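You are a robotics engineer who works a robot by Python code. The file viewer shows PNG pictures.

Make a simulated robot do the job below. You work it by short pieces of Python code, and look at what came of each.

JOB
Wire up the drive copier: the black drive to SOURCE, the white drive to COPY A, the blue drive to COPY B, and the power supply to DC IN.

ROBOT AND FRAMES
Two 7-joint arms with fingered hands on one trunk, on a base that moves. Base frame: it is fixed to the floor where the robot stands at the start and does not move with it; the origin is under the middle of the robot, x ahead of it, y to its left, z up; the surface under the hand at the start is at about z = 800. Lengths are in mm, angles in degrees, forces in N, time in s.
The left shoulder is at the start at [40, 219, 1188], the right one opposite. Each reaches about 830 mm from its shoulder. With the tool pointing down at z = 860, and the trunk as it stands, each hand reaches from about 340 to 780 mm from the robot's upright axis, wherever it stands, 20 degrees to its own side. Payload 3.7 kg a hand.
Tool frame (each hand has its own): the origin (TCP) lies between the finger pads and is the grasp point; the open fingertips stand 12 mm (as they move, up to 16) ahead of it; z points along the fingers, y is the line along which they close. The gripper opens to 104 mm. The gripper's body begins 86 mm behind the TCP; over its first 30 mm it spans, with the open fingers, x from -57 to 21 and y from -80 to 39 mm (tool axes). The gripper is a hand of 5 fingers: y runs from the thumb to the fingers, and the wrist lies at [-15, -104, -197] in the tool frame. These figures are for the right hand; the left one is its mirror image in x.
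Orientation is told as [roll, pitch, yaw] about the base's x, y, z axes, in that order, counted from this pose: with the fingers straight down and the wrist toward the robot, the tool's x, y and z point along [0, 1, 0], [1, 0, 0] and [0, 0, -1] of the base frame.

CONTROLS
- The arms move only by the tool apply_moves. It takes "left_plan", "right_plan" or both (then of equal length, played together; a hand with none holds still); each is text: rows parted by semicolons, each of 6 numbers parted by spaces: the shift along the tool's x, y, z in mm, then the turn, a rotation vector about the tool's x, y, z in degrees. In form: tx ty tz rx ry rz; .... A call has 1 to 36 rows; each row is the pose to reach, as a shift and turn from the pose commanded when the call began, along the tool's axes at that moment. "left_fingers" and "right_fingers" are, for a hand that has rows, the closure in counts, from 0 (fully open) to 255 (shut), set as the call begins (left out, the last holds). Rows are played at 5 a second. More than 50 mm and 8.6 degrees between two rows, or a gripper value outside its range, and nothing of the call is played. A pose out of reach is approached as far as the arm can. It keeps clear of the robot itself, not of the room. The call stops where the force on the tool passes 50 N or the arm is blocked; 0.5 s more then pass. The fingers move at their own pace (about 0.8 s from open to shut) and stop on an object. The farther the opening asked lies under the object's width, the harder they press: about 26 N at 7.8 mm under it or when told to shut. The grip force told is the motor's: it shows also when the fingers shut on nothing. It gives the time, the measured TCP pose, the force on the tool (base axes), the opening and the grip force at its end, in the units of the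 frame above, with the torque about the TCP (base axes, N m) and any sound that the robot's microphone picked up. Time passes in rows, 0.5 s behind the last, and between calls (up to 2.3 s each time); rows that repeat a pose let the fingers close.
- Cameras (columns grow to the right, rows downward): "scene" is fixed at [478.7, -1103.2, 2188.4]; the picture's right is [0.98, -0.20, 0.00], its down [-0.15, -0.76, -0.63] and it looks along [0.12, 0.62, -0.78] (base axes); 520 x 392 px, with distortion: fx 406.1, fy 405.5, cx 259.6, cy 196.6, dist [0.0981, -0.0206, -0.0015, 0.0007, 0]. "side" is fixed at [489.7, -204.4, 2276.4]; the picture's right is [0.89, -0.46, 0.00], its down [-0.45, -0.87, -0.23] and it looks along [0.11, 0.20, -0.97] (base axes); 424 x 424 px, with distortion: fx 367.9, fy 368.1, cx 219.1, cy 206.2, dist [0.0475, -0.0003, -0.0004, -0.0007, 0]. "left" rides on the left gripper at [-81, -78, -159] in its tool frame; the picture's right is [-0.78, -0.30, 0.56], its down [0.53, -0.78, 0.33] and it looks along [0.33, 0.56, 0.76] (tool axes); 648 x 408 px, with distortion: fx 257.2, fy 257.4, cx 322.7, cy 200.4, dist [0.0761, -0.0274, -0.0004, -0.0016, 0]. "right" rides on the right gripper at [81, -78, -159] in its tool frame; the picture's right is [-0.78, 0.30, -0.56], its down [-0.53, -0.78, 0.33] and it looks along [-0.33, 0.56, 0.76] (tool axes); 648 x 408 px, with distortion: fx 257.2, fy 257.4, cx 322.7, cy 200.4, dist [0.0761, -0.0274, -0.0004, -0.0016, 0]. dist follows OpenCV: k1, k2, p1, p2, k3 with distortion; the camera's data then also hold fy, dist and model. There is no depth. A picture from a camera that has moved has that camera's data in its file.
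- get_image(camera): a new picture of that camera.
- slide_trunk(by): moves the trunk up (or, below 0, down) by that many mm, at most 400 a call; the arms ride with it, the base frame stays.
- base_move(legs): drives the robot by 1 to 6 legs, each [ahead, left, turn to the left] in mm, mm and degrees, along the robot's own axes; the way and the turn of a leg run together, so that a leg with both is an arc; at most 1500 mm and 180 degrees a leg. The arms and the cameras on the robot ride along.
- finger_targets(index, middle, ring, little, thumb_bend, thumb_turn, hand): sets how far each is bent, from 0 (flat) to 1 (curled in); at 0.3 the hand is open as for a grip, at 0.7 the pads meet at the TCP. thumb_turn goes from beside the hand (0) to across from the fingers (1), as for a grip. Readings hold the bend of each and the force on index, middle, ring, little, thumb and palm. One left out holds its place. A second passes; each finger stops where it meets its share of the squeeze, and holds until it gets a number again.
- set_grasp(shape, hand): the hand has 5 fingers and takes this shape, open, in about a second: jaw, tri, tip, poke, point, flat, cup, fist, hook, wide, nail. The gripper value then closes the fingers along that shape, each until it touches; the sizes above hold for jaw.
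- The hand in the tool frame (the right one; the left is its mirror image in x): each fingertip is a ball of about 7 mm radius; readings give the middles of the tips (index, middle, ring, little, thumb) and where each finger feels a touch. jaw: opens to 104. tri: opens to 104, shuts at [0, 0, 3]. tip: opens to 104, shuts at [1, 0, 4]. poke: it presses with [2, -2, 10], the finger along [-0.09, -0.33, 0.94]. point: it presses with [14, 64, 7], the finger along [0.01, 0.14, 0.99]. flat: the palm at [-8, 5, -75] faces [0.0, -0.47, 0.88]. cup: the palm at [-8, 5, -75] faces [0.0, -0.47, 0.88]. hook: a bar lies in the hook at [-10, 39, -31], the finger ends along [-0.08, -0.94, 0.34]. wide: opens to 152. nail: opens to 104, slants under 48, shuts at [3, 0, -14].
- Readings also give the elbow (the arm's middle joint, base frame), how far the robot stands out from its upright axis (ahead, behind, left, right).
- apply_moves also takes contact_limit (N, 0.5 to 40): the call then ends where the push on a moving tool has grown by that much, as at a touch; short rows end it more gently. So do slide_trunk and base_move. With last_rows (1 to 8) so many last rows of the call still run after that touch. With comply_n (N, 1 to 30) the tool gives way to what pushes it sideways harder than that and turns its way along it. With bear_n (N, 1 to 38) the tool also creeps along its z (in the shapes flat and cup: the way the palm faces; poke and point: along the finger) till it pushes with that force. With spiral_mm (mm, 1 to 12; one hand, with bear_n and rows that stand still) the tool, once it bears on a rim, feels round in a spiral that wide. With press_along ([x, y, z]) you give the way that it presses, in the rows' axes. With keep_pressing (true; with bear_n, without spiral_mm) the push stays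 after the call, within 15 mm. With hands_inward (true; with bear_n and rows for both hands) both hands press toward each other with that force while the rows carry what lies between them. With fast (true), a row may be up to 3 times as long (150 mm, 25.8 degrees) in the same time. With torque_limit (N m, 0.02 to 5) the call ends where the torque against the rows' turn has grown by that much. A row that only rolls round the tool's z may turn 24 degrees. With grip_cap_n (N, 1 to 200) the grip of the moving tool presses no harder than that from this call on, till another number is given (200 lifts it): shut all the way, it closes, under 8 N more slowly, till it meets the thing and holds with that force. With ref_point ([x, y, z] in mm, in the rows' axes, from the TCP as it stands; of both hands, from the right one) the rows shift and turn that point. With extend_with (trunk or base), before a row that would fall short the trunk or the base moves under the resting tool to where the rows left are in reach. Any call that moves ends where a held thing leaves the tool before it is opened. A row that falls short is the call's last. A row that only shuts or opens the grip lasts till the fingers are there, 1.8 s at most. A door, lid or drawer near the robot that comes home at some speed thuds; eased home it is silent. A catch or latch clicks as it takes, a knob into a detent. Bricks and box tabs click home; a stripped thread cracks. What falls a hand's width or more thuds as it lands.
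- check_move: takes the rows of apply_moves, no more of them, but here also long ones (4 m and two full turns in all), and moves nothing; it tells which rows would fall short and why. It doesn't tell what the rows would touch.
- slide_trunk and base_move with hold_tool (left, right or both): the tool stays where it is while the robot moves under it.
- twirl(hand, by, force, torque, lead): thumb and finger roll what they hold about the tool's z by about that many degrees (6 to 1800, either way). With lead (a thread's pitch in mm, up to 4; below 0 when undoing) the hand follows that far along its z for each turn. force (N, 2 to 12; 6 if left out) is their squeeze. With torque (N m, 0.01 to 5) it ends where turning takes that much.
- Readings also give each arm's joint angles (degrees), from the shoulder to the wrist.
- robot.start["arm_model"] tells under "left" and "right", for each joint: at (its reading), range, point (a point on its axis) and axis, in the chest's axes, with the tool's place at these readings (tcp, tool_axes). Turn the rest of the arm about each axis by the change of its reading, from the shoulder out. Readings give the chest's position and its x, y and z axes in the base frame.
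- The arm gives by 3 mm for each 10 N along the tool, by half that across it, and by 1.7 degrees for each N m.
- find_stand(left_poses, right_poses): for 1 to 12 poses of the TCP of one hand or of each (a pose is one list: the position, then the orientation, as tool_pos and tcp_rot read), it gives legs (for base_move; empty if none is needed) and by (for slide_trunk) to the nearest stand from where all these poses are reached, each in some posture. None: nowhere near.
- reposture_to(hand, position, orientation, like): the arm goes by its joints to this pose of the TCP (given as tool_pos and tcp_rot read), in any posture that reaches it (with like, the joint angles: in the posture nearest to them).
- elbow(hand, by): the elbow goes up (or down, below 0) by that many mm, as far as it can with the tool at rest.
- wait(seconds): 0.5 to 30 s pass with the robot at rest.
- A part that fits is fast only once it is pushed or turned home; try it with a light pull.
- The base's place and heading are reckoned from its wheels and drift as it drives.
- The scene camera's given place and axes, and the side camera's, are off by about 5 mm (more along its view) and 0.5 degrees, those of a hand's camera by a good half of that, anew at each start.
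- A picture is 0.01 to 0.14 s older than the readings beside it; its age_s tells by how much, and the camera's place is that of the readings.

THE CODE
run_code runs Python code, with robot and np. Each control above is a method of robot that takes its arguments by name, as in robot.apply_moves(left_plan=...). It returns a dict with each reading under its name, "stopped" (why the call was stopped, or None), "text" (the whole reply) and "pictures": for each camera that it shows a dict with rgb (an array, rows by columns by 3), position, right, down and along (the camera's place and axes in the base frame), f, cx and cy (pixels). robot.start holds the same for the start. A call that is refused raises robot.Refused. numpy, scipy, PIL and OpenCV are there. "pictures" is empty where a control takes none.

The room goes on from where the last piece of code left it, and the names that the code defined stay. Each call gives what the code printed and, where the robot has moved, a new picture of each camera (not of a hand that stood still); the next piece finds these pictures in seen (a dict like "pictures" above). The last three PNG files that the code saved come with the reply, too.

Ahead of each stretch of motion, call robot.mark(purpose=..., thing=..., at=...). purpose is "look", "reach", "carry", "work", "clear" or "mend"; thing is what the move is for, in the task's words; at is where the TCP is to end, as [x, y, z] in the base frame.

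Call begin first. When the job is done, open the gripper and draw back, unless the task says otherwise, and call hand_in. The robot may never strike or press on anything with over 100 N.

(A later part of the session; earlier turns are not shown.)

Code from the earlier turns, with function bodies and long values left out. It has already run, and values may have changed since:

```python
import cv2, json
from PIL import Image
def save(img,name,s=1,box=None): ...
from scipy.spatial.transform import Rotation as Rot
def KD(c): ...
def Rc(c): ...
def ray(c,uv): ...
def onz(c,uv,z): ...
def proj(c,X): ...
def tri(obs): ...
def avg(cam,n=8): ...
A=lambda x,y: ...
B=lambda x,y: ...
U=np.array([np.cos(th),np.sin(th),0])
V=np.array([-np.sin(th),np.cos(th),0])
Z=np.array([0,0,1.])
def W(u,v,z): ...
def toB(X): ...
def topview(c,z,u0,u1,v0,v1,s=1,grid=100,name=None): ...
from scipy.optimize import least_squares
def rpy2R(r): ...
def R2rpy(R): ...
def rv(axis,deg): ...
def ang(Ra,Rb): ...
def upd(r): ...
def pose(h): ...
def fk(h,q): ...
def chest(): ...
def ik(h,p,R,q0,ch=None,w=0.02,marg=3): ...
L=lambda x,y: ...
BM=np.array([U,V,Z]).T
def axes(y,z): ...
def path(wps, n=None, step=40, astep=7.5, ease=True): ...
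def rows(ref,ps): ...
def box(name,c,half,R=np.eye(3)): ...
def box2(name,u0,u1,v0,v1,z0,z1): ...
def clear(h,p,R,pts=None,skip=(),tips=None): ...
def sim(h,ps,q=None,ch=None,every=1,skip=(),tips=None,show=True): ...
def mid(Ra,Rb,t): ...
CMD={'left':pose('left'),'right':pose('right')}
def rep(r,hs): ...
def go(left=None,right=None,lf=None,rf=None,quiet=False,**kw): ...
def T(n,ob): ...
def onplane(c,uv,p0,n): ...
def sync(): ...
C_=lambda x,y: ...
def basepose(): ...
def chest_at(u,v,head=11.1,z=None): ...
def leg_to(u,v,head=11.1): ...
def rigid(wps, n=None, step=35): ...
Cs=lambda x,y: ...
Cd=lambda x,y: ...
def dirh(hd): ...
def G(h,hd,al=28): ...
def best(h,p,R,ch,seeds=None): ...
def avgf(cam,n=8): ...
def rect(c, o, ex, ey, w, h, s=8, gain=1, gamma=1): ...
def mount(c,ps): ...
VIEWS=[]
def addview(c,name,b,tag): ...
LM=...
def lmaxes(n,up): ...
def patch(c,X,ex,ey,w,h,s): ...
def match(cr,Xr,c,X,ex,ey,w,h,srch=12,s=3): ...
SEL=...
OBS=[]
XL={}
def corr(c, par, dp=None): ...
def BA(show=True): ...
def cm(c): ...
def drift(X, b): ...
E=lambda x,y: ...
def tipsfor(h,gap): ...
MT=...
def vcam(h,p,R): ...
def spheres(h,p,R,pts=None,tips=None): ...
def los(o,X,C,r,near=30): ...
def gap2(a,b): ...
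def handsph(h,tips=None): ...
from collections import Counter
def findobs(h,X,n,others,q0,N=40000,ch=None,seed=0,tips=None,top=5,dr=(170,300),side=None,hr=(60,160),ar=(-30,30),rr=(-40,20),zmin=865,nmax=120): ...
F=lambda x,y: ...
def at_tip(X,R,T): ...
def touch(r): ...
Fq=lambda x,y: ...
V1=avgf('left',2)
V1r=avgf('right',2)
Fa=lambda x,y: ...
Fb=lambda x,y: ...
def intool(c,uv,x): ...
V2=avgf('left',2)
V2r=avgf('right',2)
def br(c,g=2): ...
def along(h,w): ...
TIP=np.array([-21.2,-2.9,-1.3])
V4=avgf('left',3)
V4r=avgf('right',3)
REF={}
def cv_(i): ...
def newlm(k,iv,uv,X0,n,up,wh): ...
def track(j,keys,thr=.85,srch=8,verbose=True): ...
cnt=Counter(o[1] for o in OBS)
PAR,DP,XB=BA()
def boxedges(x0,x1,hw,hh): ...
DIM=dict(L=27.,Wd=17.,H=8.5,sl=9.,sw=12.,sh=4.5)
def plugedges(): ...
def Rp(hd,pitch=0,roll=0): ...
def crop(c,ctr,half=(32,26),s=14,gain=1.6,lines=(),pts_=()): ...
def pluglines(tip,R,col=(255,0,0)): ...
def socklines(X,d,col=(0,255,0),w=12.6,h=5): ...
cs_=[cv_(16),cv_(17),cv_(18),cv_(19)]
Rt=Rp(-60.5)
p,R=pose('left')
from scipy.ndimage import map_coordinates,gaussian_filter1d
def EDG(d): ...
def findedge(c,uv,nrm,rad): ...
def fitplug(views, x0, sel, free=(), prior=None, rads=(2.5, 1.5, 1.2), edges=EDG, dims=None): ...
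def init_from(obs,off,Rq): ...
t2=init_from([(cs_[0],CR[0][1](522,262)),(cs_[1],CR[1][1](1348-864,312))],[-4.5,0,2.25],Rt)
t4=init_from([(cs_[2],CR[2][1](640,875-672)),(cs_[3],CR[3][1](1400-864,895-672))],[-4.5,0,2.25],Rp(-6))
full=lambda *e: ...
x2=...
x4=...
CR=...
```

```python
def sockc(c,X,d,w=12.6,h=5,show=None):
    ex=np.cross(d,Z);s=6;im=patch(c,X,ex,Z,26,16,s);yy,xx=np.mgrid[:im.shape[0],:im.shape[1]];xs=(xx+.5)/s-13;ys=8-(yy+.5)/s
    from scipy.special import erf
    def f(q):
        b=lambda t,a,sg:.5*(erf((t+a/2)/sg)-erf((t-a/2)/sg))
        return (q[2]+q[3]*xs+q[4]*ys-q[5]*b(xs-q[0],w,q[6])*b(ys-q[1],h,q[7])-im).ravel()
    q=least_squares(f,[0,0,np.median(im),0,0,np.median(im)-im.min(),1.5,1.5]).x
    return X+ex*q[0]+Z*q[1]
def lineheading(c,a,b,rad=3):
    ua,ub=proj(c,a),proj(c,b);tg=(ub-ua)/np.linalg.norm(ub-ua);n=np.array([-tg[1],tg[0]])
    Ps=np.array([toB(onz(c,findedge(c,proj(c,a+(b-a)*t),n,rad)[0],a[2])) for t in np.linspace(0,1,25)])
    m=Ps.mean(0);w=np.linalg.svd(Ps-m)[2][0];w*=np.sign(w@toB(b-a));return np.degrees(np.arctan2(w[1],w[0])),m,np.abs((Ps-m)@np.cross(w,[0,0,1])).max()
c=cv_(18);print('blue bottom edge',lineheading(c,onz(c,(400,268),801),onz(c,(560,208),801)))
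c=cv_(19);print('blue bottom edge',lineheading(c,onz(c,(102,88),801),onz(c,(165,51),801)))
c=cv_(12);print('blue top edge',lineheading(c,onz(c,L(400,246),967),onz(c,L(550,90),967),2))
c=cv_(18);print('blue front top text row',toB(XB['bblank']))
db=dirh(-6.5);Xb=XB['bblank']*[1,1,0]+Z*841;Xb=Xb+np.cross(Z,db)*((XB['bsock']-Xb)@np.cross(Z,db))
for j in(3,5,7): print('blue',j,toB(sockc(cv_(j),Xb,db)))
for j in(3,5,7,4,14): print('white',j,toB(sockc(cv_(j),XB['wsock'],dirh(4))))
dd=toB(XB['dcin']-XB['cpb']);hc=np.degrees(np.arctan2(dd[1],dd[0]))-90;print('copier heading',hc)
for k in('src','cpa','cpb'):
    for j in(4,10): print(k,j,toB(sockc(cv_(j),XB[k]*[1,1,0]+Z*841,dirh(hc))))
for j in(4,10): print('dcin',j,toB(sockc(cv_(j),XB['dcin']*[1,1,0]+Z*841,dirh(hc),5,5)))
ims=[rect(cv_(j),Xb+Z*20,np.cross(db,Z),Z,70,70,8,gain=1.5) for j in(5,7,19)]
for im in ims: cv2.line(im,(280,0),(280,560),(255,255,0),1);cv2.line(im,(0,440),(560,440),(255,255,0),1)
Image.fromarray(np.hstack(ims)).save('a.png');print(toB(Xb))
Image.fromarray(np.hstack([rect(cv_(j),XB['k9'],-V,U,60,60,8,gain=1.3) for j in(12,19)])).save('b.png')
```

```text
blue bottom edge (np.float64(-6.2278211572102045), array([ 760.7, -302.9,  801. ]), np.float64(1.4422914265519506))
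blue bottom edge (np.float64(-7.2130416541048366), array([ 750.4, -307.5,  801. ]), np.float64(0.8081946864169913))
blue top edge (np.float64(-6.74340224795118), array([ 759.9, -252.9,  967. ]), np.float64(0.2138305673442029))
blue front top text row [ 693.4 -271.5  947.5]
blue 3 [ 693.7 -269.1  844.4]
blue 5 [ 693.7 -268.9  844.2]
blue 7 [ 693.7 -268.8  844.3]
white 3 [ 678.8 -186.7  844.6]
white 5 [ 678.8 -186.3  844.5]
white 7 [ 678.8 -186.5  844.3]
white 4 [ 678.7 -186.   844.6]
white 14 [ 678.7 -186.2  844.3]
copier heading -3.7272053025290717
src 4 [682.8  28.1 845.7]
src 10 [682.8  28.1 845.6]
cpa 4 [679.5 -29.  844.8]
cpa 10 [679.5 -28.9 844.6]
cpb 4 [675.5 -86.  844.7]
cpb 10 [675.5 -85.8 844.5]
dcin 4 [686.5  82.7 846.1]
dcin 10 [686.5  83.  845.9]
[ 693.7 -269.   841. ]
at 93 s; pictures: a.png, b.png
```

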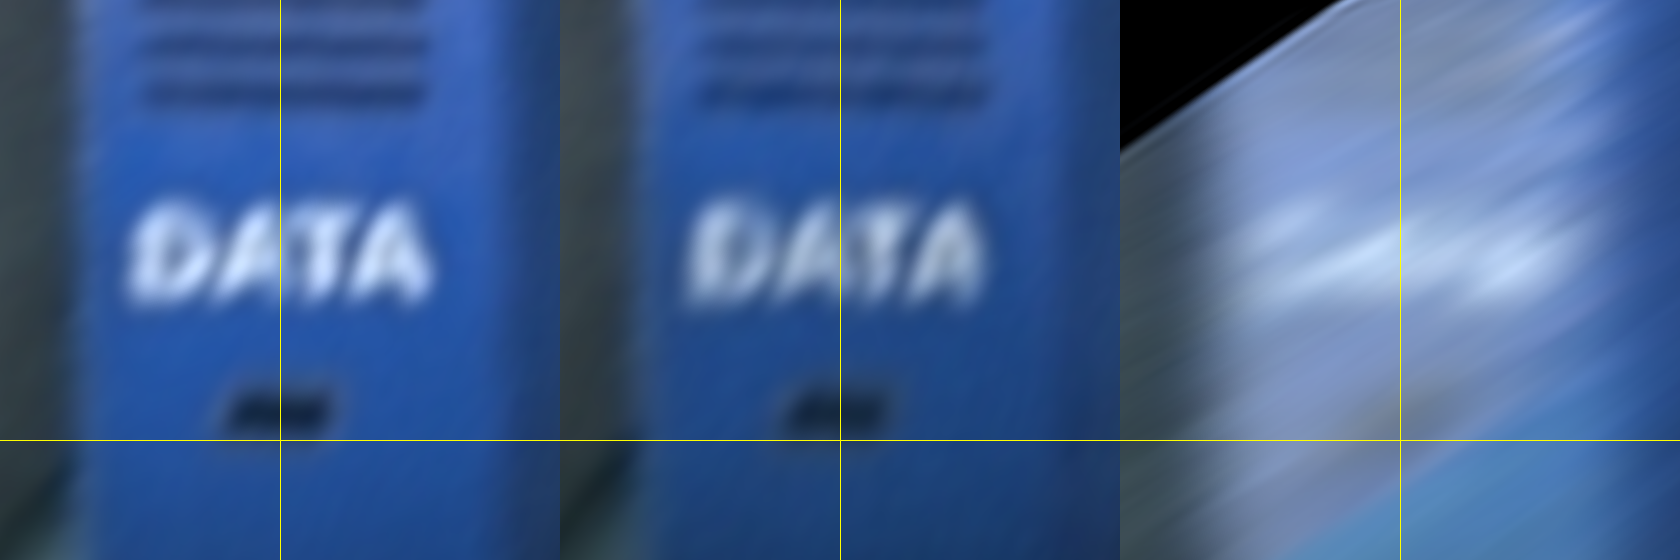

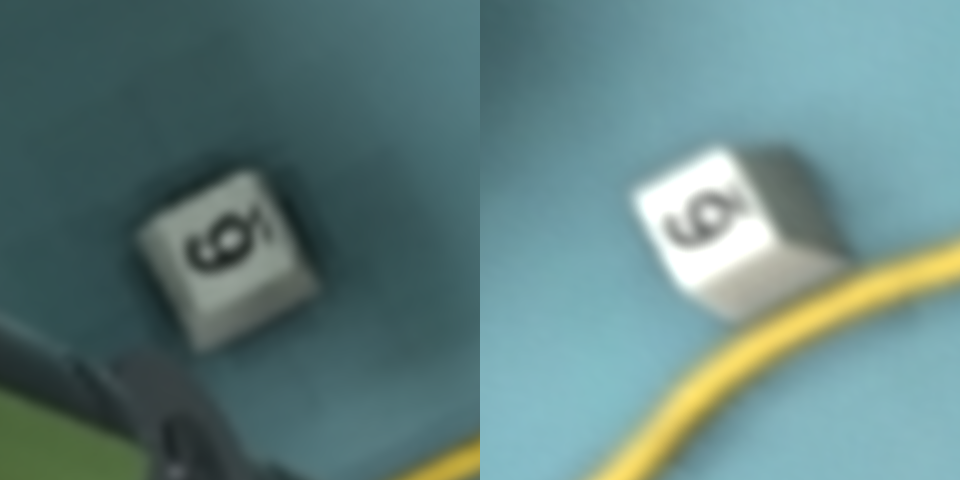

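```python
def track(j,keys=None,thr=.85,srch=8,verbose=True):
    c=cv_(j);o=[]
    for k in keys or ACT:
        rf=REF[k];X=XB[k];dv=c['position']-X;Dn=np.linalg.norm(dv)
        if -dv@c['along']<.3*Dn or dv@rf['n']<.08*Dn: continue
        uv=proj(c,X)
        if not(8<uv[0]<640 and 8<uv[1]<400): continue
        cand=[(np.linalg.norm(cv_(x[0])['position']-c['position'])/Dn-(.25 if x[0]==rf['iv'] else 0),x[0],x[2]) for x in OBS if x[1]==k and x[0]!=j]
        ex,ey=lmaxes(rf['n'],rf['up']);bst=(0,None)
        for _,iv,u0 in sorted(cand,key=lambda t:t[0])[:2]:
            cr_=cv_(iv);uv,sc=match(cr_,onplane(cr_,u0,X,rf['n']),c,X,ex,ey,*rf['wh'],srch=srch)
            if sc>bst[0]+.03: bst=(sc,uv)
        sc,uv=bst
        if sc>thr: OBS[:]=[x for x in OBS if not(x[0]==j and x[1]==k)];OBS.append((j,k,uv))
        if sc>.6: o.append('%s %.2f%s'%(k,sc,'' if sc>thr else '-'))
    if verbose: print(j,VIEWS[j]['tag'],VIEWS[j]['name'],o)
ACT=[k for k in XB if k not in('y1','y2','k9')]
def pnp(j,sig=1.):
    ob=[(XB[o[1]],o[2],o[1]) for o in OBS if o[0]==j]
    if not ob: DP[j]=np.zeros(6);return
    Xs=np.array([o[0] for o in ob]);us=np.array([o[1] for o in ob])
    f=lambda d:np.r_[((proj(corr(VIEWS[j],PAR,d),Xs).reshape(-1,2)-us)/.2).ravel(),d/np.array([.9,.9,.9,.12,.12,.12])/sig]
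    s=least_squares(f,np.zeros(6),loss='cauchy',f_scale=2);DP[j]=s.x
    with np.printoptions(precision=2): print('  pnp',j,s.x,{o[2]:round(float(np.linalg.norm(e))*.2,2) for o,e in zip(ob,s.fun[:-6].reshape(-1,2))})
def look(h,tag,n=2,b=None,**kw):
    c=avgf(h,n);addview(c,h,STAND if b is None else b,tag);j=len(VIEWS)-1;track(j,**kw);pnp(j);return j
STAND=2
def toolpose(j):
    c=cv_(j);h=c['name'];m=PAR['m'][h];Rw=Rc(c).T@Rot.from_rotvec(np.radians(m[3:])).as_matrix().T;pc=c['position']-Rw@m[:3]
    R=Rw@MT[h][1];uu,_,vv=np.linalg.svd(R);R=uu@vv;return pc-R@MT[h][0],R
track(18,['k8'],thr=.8);XL.update(XB);PAR,DP,XB=BA(False)
SEL4=[full('sL','sR','sF','bF','bB')+[('bL',0,.25),('bL',.8,1)],full('sL','sF')+[('bL',.6,1)]]
x4=fitplug([cv_(18),cv_(19)],x4,SEL4)
SK={'blue':(W(693.7,-268.9,844.3),-6.7)}
def err(x,name):
    X,hd=SK[name];e=Rp(hd).T@(x[:3]-X);print(name,'along %.2f left %.2f up %.2f  dyaw %.1f pitch %.1f roll %.1f'%(*e,x[3]-hd,x[4],x[5]));return e
def align(h,j,x,name,dist,kr=(1,.7,.5)):
    # pose of the hand (commanded frame) that puts the tip 'dist' before the socket
    X,hd=SK[name];pt,Rt_=toolpose(j);tipt=Rt_.T@(x[:3]-pt)
    dR=Rp(x[3]+(hd-x[3])*kr[0],x[4]*(1-kr[1]),x[5]*(1-kr[2]))@Rp(*x[3:6]).T
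    p,R=CMD[h];Q=R@Rt_.T;Rn=Q@dR@Rt_
    return p+R@tipt+Q@(X-dirh(hd)*dist-x[:3])-Rn@tipt,Rn,Q@dirh(hd)
err(x4,'blue')
pa,Ra,da=align('left',18,x4,'blue',3.5);print(toB(pa-CMD['left'][0]),ang(Ra,CMD['left'][1]))
robot.mark(purpose='work',thing='yellow data cable into the blue drive',at=list(map(float,pa+da*12.5)))
r=go(path([CMD['left'],(pa,Ra)],n=3,ease=False))
jl=look('left','I1');jr=look('right','I1')
x5=fitplug([cv_(jl),cv_(jr)],np.r_[SK['blue'][0]-dirh(-6.7)*3.5,-6.7,.5,-.5],SEL4);err(x5,'blue')
def showfit(js,x,name,gain=1.6):
    ims=[crop(cv_(j),proj(cv_(j),x[:3]-Rp(*x[3:6])@np.array([8,0,0])),s=12,half=(36,28),gain=gain,lines=pluglines(x[:3],Rp(*x[3:6]))+(socklines(SK[name][0],dirh(SK[name][1])) if name else []))[0] for j in js]
    raw=[crop(cv_(j),proj(cv_(j),x[:3]-Rp(*x[3:6])@np.array([8,0,0])),s=12,half=(36,28),gain=gain)[0] for j in js]
    Image.fromarray(np.vstack([np.hstack(ims),np.hstack(raw)])).save('a.png')
showfit([jl,jr],x5,'blue')
```

```text
18 V4 left ['k8 0.82']
tip [ 680.43 -266.43  837.51] hpr [-7.23  1.22 -1.28] {} sd [0.08 0.28 0.39 0.65 1.03 1.47] 
  res {'0sL': 0.2, '0sR': 0.07, '0sF': -0.06, '0bF': 0.06, '0bB': 0.29, '0bL': 0.0, '1sL': 0.24, '1sF': -0.05, '1bL': -0.14}
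blue along -13.47 left 0.91 up -6.79  dyaw -0.5 pitch 1.2 roll -1.3
[ 9.7 -2.1  7.1] 1.1953200230158265
t 94.1 stopped: None
  left uvz [ 663.5 -255.3  835.1] {'tcp_rot': [-20.2, -0.5, 95.7], 'contact_force': [0.0, 0.4, 0.2], 'torque': [0.01, 0.0, 0.03], 'finger_gap': 10.5, 'finger_force': 11.4, 'finger forces': [12.4, 0.0, 0.0, 0.0, 12.3, 0.1], 'joint angles': [33.7, 29.8, -44.3, 99.8, 1.2, -109.6, 122.9]}
   ["left joints allow a turn about the tool's z of: [130.0, -40.0]"]
20 I1 left ['k8 0.97', 'ofan 1.00']
  pnp 20 [ 1.61 -0.96  0.46  0.01 -0.04  0.  ] {'k8': 0.04, 'ofan': 0.03}
21 I1 right ['bdata 0.90', 'bk1 0.85-', 'bk2 0.87', 'bsock 0.74-', 'k1 0.99', 'k2 0.99', 'k5 0.99', 'k8 0.99', 'kp0 1.00']
  pnp 21 [ 1.03 -0.34  0.52 -0.   -0.02 -0.01] {'bdata': 0.41, 'bk2': 0.47, 'k1': 0.05, 'k2': 0.1, 'k5': 0.1, 'k8': 0.26, 'kp0': 0.11}
tip [ 689.28 -269.34  844.43] hpr [-5.87 -0.8  -0.85] {} sd [0.11 0.26 0.36 0.67 1.06 1.5 ] 
  res {'0sL': 0.07, '0sR': 0.05, '0sF': -2.18, '0bF': 0.07, '0bB': 0.44, '0bL': -0.06, '1sL': -0.06, '1sF': -0.26, '1bL': 0.13}
blue along -4.34 left -0.95 up 0.13  dyaw 0.8 pitch -0.8 roll -0.8
at 94 s; pictures: scene, left, side, a.png
```

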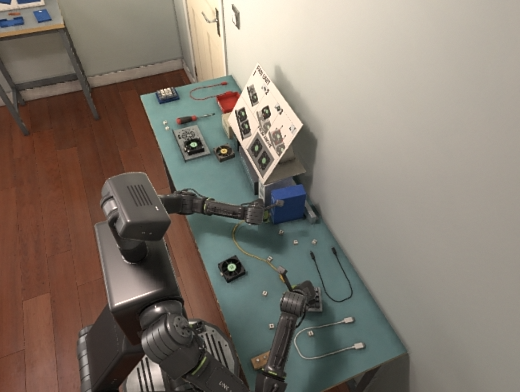

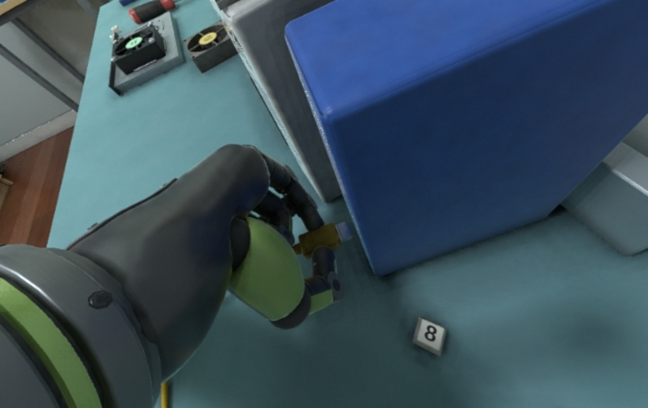

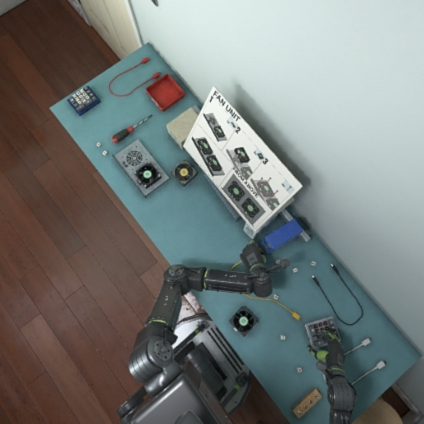

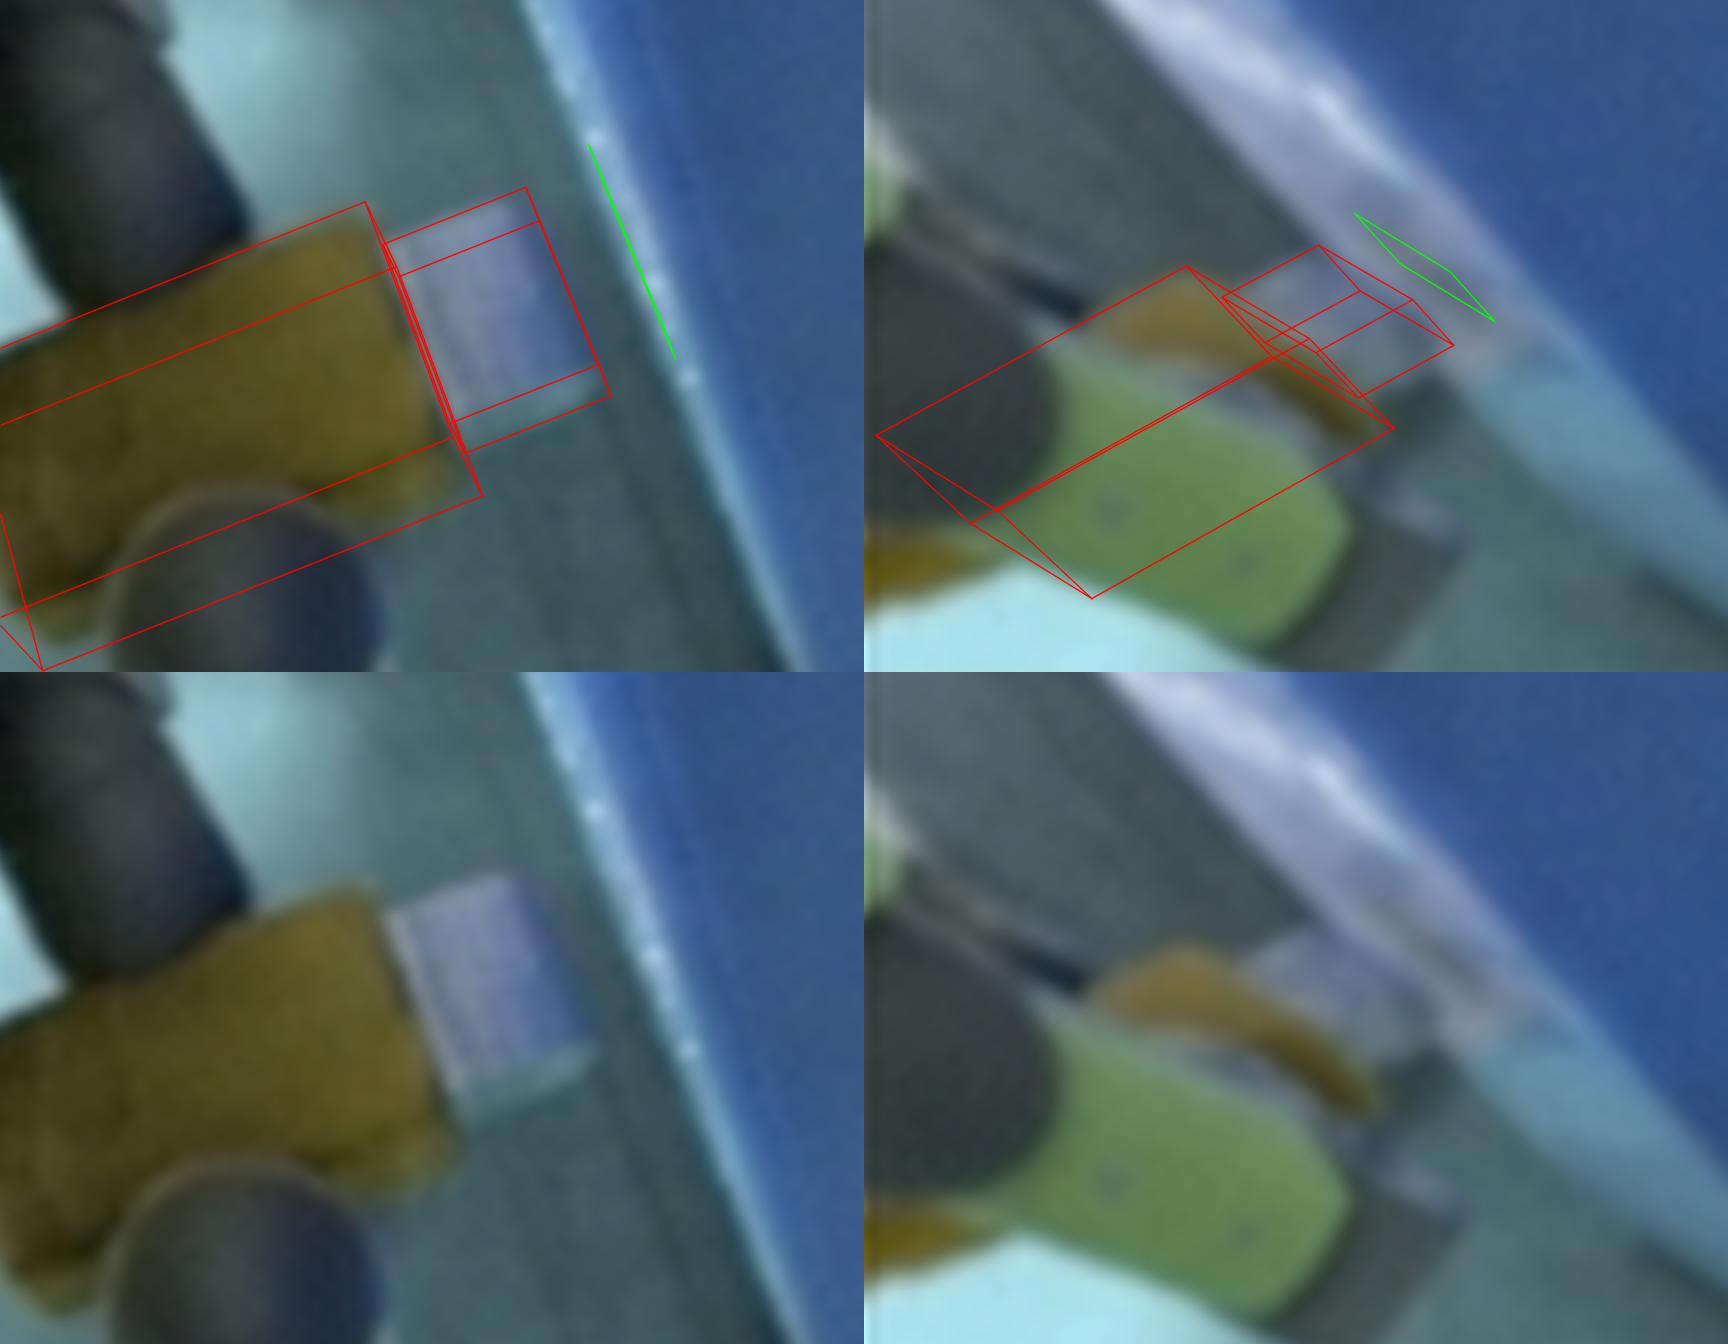

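```python
def resock():
    db=dirh(-6.7);Xb=XB['bblank']*[1,1,0]+Z*844;Xb=Xb+np.cross(Z,db)*((XB['bsock']-Xb)@np.cross(Z,db))
    SK['blue']=(np.mean([sockc(cv_(j),Xb,db) for j in(3,5,7)],0),-6.7)
    dd=toB(XB['dcin']-XB['cpb']);hc=np.degrees(np.arctan2(dd[1],dd[0]))-90
    for k in('src','cpa','cpb'): SK[k]=(np.mean([sockc(cv_(j),XB[k]*[1,1,0]+Z*845,dirh(hc)) for j in(4,10)],0),hc)
    SK['dcin']=(np.mean([sockc(cv_(j),XB['dcin']*[1,1,0]+Z*845,dirh(hc),5,5) for j in(4,10)],0),hc)
    SK['white']=(np.mean([sockc(cv_(j),XB['wsock']*[1,1,0]+Z*844.5,dirh(4)) for j in(3,5,7,4,14)],0),4.)
    for k in SK: print(k,toB(SK[k][0]),round(SK[k][1],1))
resock();e=err(x5,'blue')
pa,Ra,da=align('left',jl,x5,'blue',2.5,kr=(.5,.3,.3));print(toB(pa-CMD['left'][0]))
PL=[(pa+da*s,Ra) for s in(0,1.5,3,4.5,6,7.5,9,10.5,12,13)]
p_before=pose('left')[0]
r=go(PL,contact_limit=5);print('advance',(pose('left')[0]-p_before)@da,r['left_fingertips'],touch(r))
jl=look('left','I2');jr=look('right','I2')
x6=x5.copy();x6[:3]+=dirh(-6.7)*((pose('left')[0]-p_before)@da)
showfit([jl,jr],x6,'blue')
```

```text
blue [ 693.6 -268.8  844. ] -6.7
src [682.5  28.5 845.6] -3.7
cpa [679.2 -28.8 844.5] -3.7
cpb [675.2 -85.8 844.5] -3.7
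dcin [686.2  83.2 845.9] -3.7
white [ 678.5 -186.3  844.4] 4.0
blue along -4.23 left -1.09 up 0.45  dyaw 0.8 pitch -0.8 roll -0.8
[ 1.9  1.1 -0.5]
t 96.1 stopped: stopped in row 8 (left hand): the force on the tool changed by as much as was asked; the commanded pose now lies on the row's line, as far along as the tool got
  left uvz [ 671.4 -254.   833.6] {'tcp_rot': [-20.6, -0.4, 95.1], 'contact_force': [0.4, -0.3, 0.6], 'torque': [0.02, -0.02, 0.0], 'finger_gap': 9.1, 'finger_force': 24.6, 'finger forces': [23.2, 0.0, 0.0, 0.0, 23.6, 0.0], 'joint angles': [34.1, 29.6, -44.0, 98.4, 1.1, -107.9, 122.3]}
   ["left joints allow a turn about the tool's z of: [120.0, -50.0]", "stopped in row 8 (left hand): the force on the tool changed by as much as was asked; the commanded pose now lies on the row's line, as far along as the tool got"]
advance 7.694653508675679 [[-3.9, 11.0, -12.4], [8.8, -2.2, -59.5], [25.0, -4.3, -66.4], [36.7, -4.8, -70.9], [-2.4, -14.7, -14.5]] ['left_touch: [[-2.2, 7.0, -12.0], -, -, -, [-0.1, -9.9, -11.1]]']
22 I2 left ['k8 0.98', 'ofan 1.00']
  pnp 22 [ 1.07 -0.48  0.3   0.01 -0.04  0.03] {'k8': 0.03, 'ofan': 0.02}
23 I2 right ['bdata 0.92', 'bk1 0.85-', 'bk2 0.99', 'k1 0.98', 'k2 0.99', 'k5 0.98', 'k8 0.96', 'kp0 1.00']
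  pnp 23 [ 1.06 -0.06  0.47 -0.05 -0.05  0.  ] {'bdata': 0.25, 'bk2': 0.55, 'k1': 0.08, 'k2': 0.12, 'k5': 0.2, 'k8': 0.11, 'kp0': 0.1}
at 96 s; pictures: scene, left, side, a.png
```

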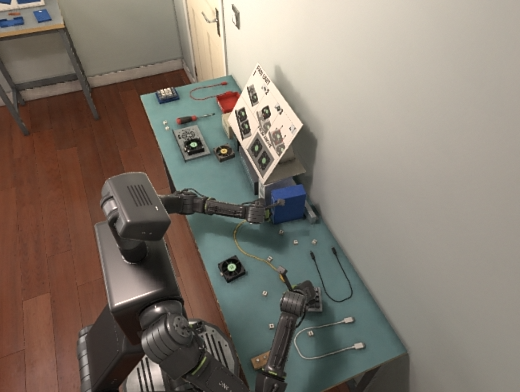

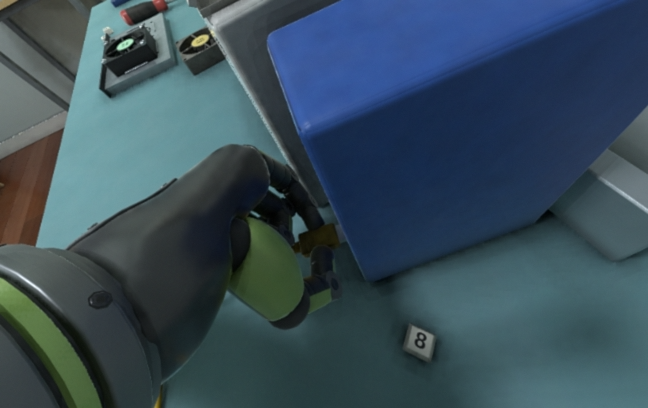

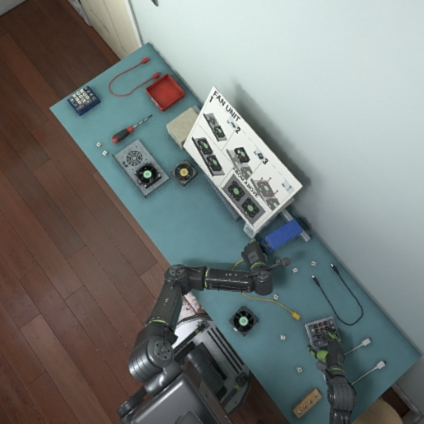

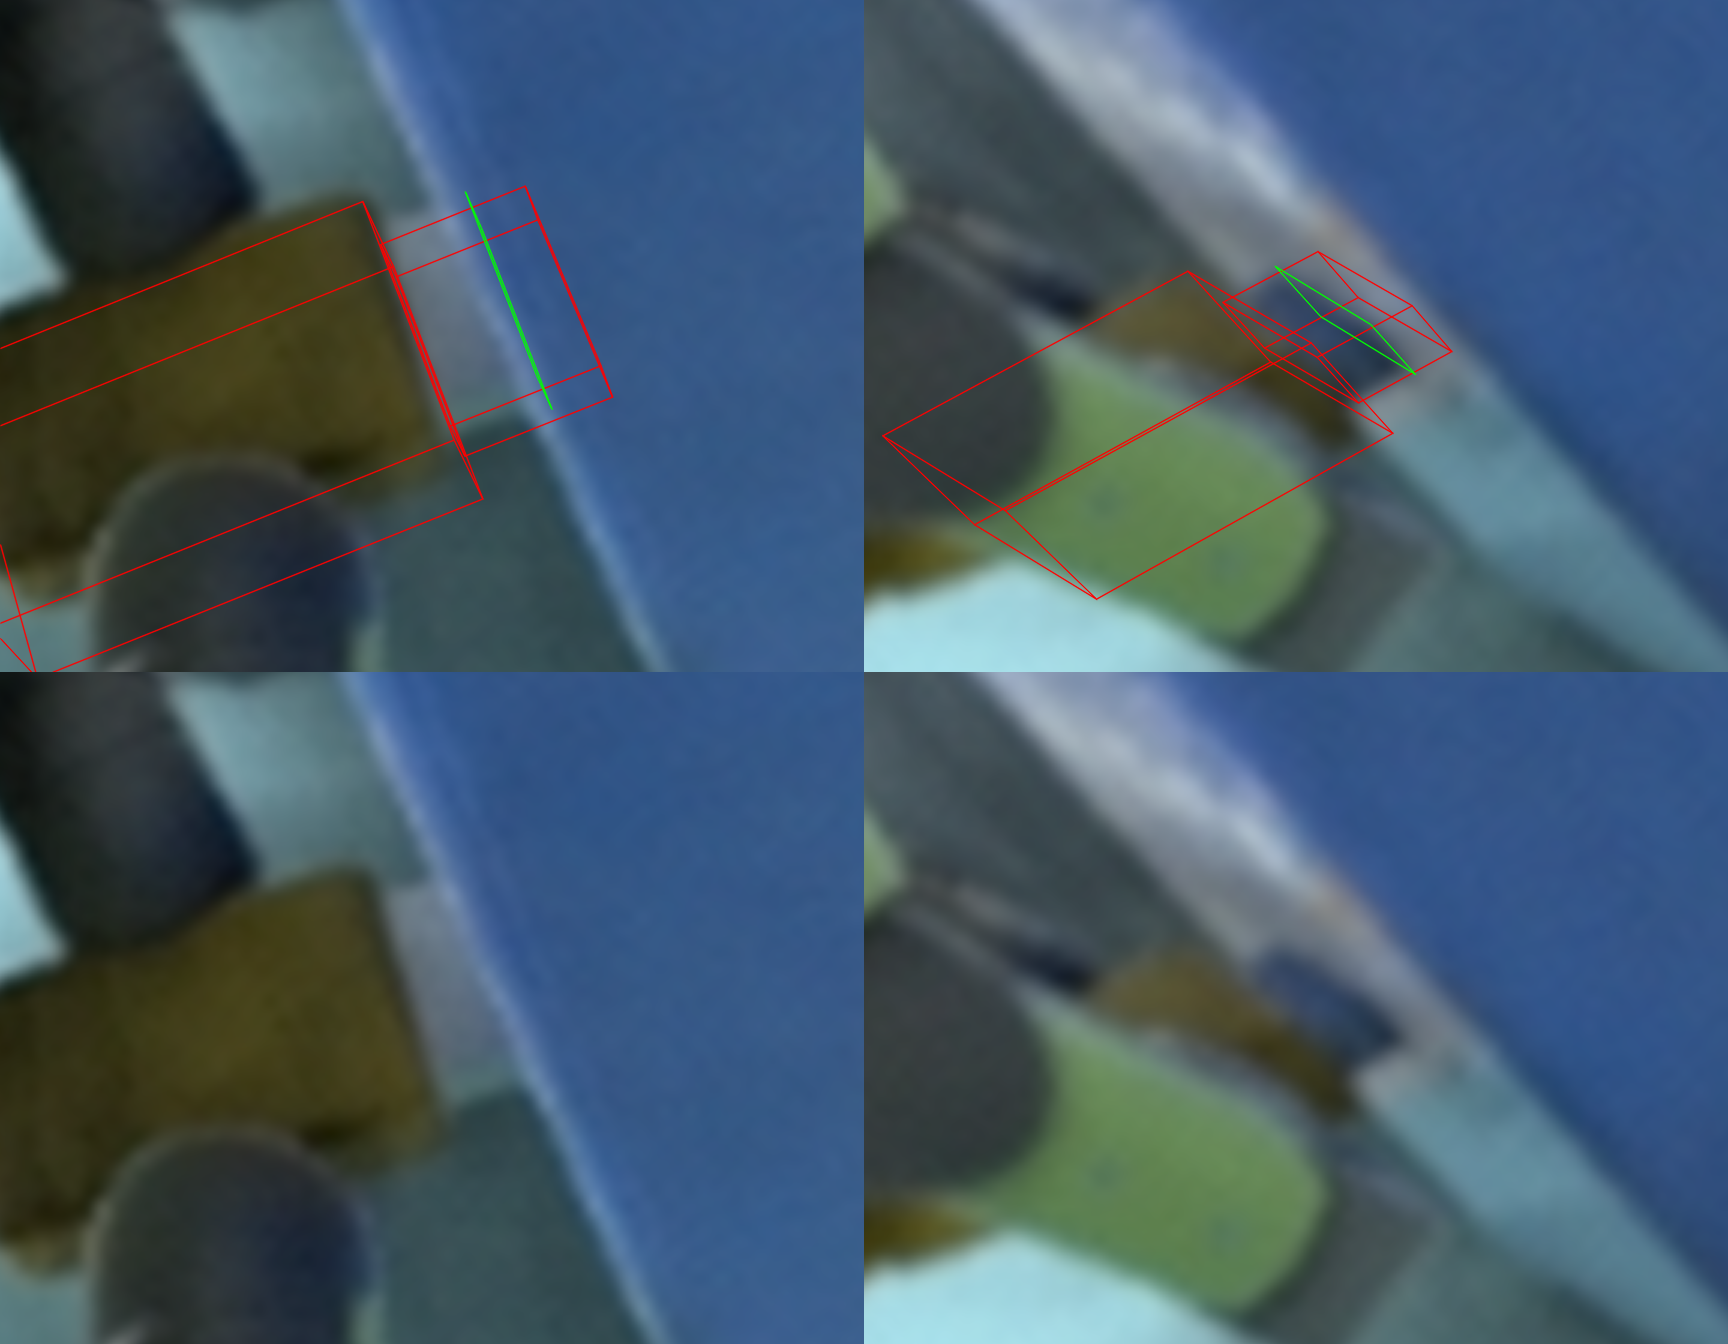

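```python
p,R=CMD['left'];p_before=p.copy()
r=go([(p+da*s,R) for s in np.arange(1.5,11.1,1.5)],contact_limit=15);print('advance',(pose('left')[0]-p_before)@da,r['left_fingertips'],touch(r))
jl=look('left','I3');jr=look('right','I3')
x7=x6.copy();x7[:3]=SK['blue'][0]+dirh(-6.7)*9
showfit([jl,jr],x7,'blue')
```

```text
t 98.0 stopped: None
  left uvz [ 676.6 -255.3  833.6] {'tcp_rot': [-20.3, -0.7, 95.4], 'contact_force': [-11.8, -2.5, 1.0], 'torque': [0.08, -0.17, 0.1], 'finger_gap': 8.9, 'finger_force': 25.4, 'finger forces': [29.0, 0.0, 0.1, 0.1, 27.3, 0.0], 'joint angles': [35.1, 28.5, -44.2, 96.0, 0.8, -107.4, 121.8]}
   ["left joints allow a turn about the tool's z of: [120.0, -50.0]"]
advance 5.359575072058042 [[-2.7, 11.0, -13.0], [8.8, -2.2, -59.5], [25.0, -4.3, -66.4], [37.4, -5.3, -70.2], [-0.6, -14.9, -14.5]] ['left_touch: [[-0.9, 7.7, -9.8], -, -, -, [1.4, -8.9, -9.8]]']
24 I3 left ['k8 0.98', 'ofan 0.85']
  pnp 24 [ 0.64 -0.54  0.3   0.01 -0.02  0.03] {'k8': 0.03, 'ofan': 0.02}
25 I3 right ['bdata 0.96', 'bk1 0.85', 'bk2 0.99', 'k1 0.99', 'k2 0.99', 'k5 0.97', 'k8 0.97', 'kp0 1.00']
  pnp 25 [ 0.88 -0.06 -0.46  0.   -0.01 -0.  ] {'bdata': 2.8, 'bk1': 0.27, 'bk2': 0.36, 'k1': 0.05, 'k2': 0.15, 'k5': 0.16, 'k8': 0.18, 'kp0': 0.05}
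at 98 s; pictures: scene, left, side, a.png
```

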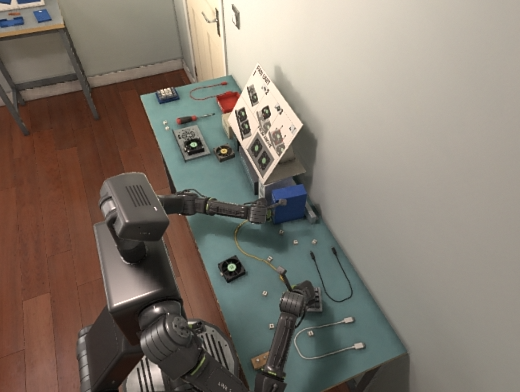

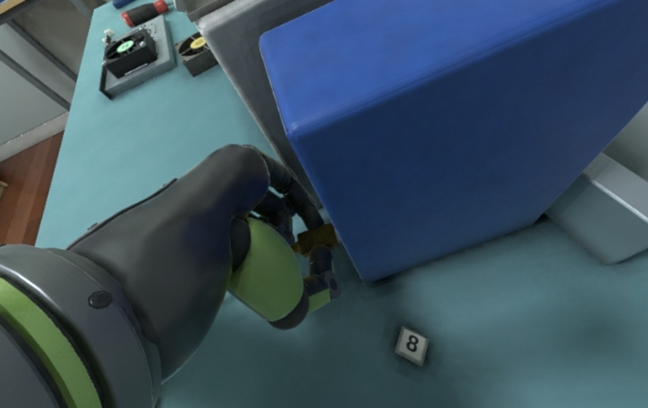

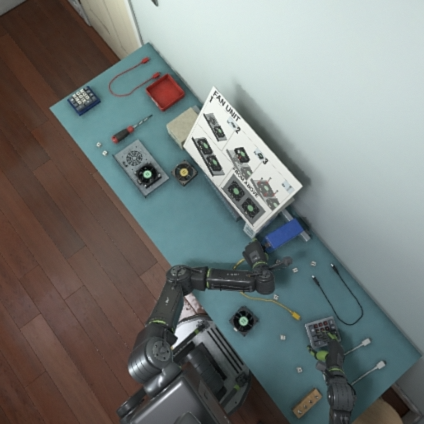

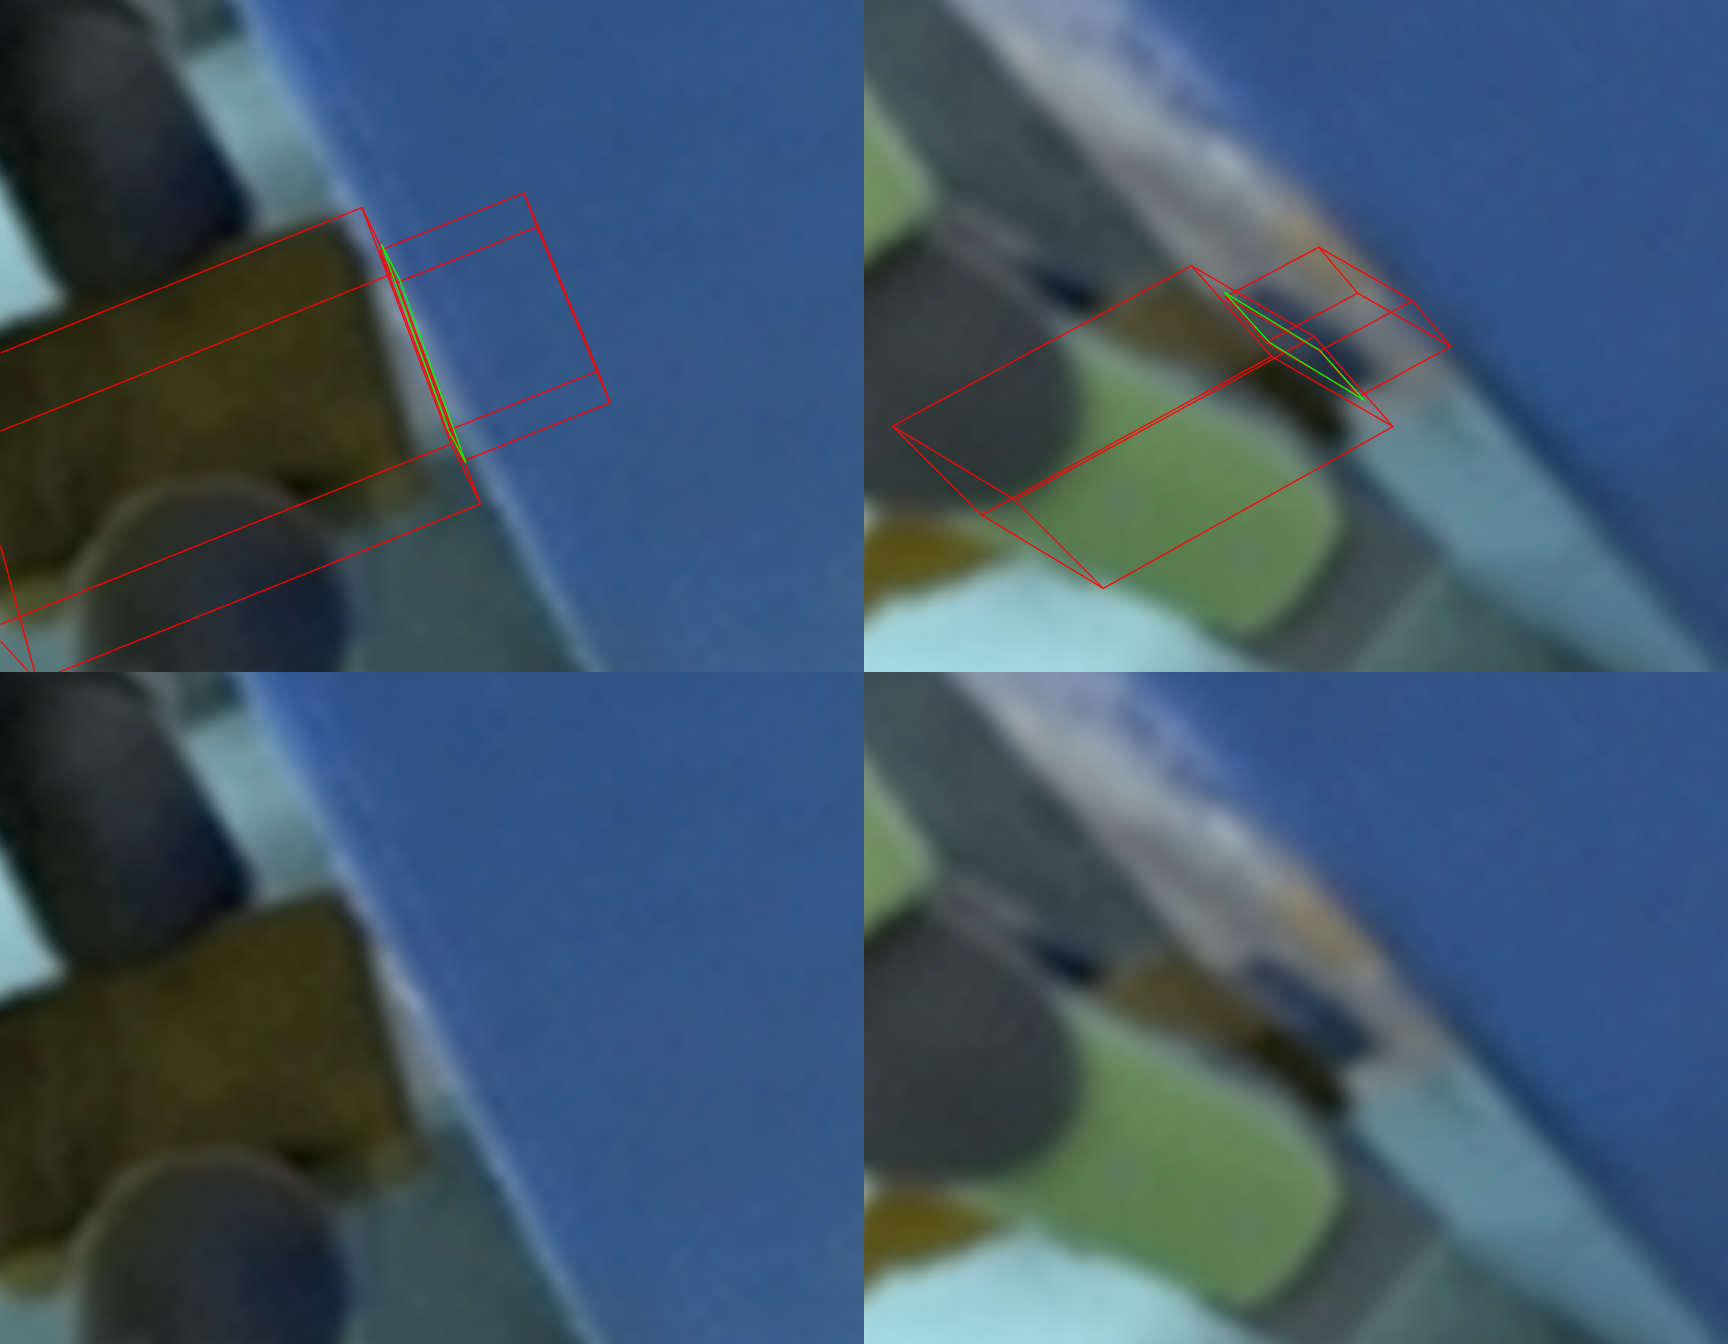

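```python
ACT=[k for k in ACT if k not in('bdata','bsock','bblank')]
OBS[:]=[o for o in OBS if not(o[0]>=22 and o[1] in('bdata','bsock','bblank'))]
SB=[full('bF','bB')+[('bL',0,.25),('bL',.8,1),('bRb',.85,1),('bRb',0,.1),('sL',0,.1)],[('bL',.65,1),('bF',0,1)]]
for js,x0 in(([20,21],x5),([22,23],x6),([24,25],x6+np.r_[dirh(-6.7)*3,0,0,0])):
    x=fitplug([cv_(j) for j in js],x0,SB);err(x,'blue')
x7=x
ims=[crop(cv_(j),(322,240),s=14,half=(32,24),gain=3)[0] for j in(20,22,24)]
ims2=[crop(cv_(j),(45,62),s=14,half=(32,24),gain=2)[0] for j in(21,23,25)]
Image.fromarray(np.vstack([np.hstack(ims),np.hstack(ims2)])).resize((2016,1008)).save('a.png')
for j in(20,22,24):
    c=cv_(j);im=rect(c,W(780,-300,801),-V,U,160,200,3,gain=2);Image.fromarray(im).save('t%d.jpg'%j)
Image.fromarray(np.hstack([np.array(Image.open('t%d.jpg'%j)) for j in(20,22,24)])).save('b.png')
```

```text
tip [ 689.15 -268.39  842.43] hpr [-5.97 -2.18 13.55] {} sd [0.18 0.31 0.53 0.95 1.71 1.61] 
  res {'0bF': 0.08, '0bB': 0.71, '0bL': -0.05, '0bRb': -0.13, '0sL': 0.08, '1bL': -0.01, '1bF': -0.23}
blue along -4.47 left -0.16 up -1.54  dyaw 0.7 pitch -2.2 roll 13.6
tip [ 697.06 -268.66  842.39] hpr [-10.3   -0.14  12.7 ] {} sd [0.14 0.32 0.59 0.8  1.43 1.74] 
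  res {'0bF': 0.05, '0bB': 0.92, '0bL': 0.04, '0bRb': 0.01, '0sL': -0.03, '1bL': 0.06, '1bF': -0.4}
blue along 3.42 left 0.49 up -1.58  dyaw -3.6 pitch -0.1 roll 12.7
tip [ 700.64 -267.2   839.85] hpr [-6.28 -6.54 16.01] {} sd [0.46 0.66 1.07 2.26 4.11 2.7 ] 
  res {'0bF': 0.09, '0bB': 0.13, '0bL': 0.05, '0bRb': -0.41, '0sL': 0.17, '1bL': 0.06, '1bF': -0.01}
blue along 6.81 left 2.36 up -4.12  dyaw 0.4 pitch -6.5 roll 16.0
at 98 s; pictures: b.png
```

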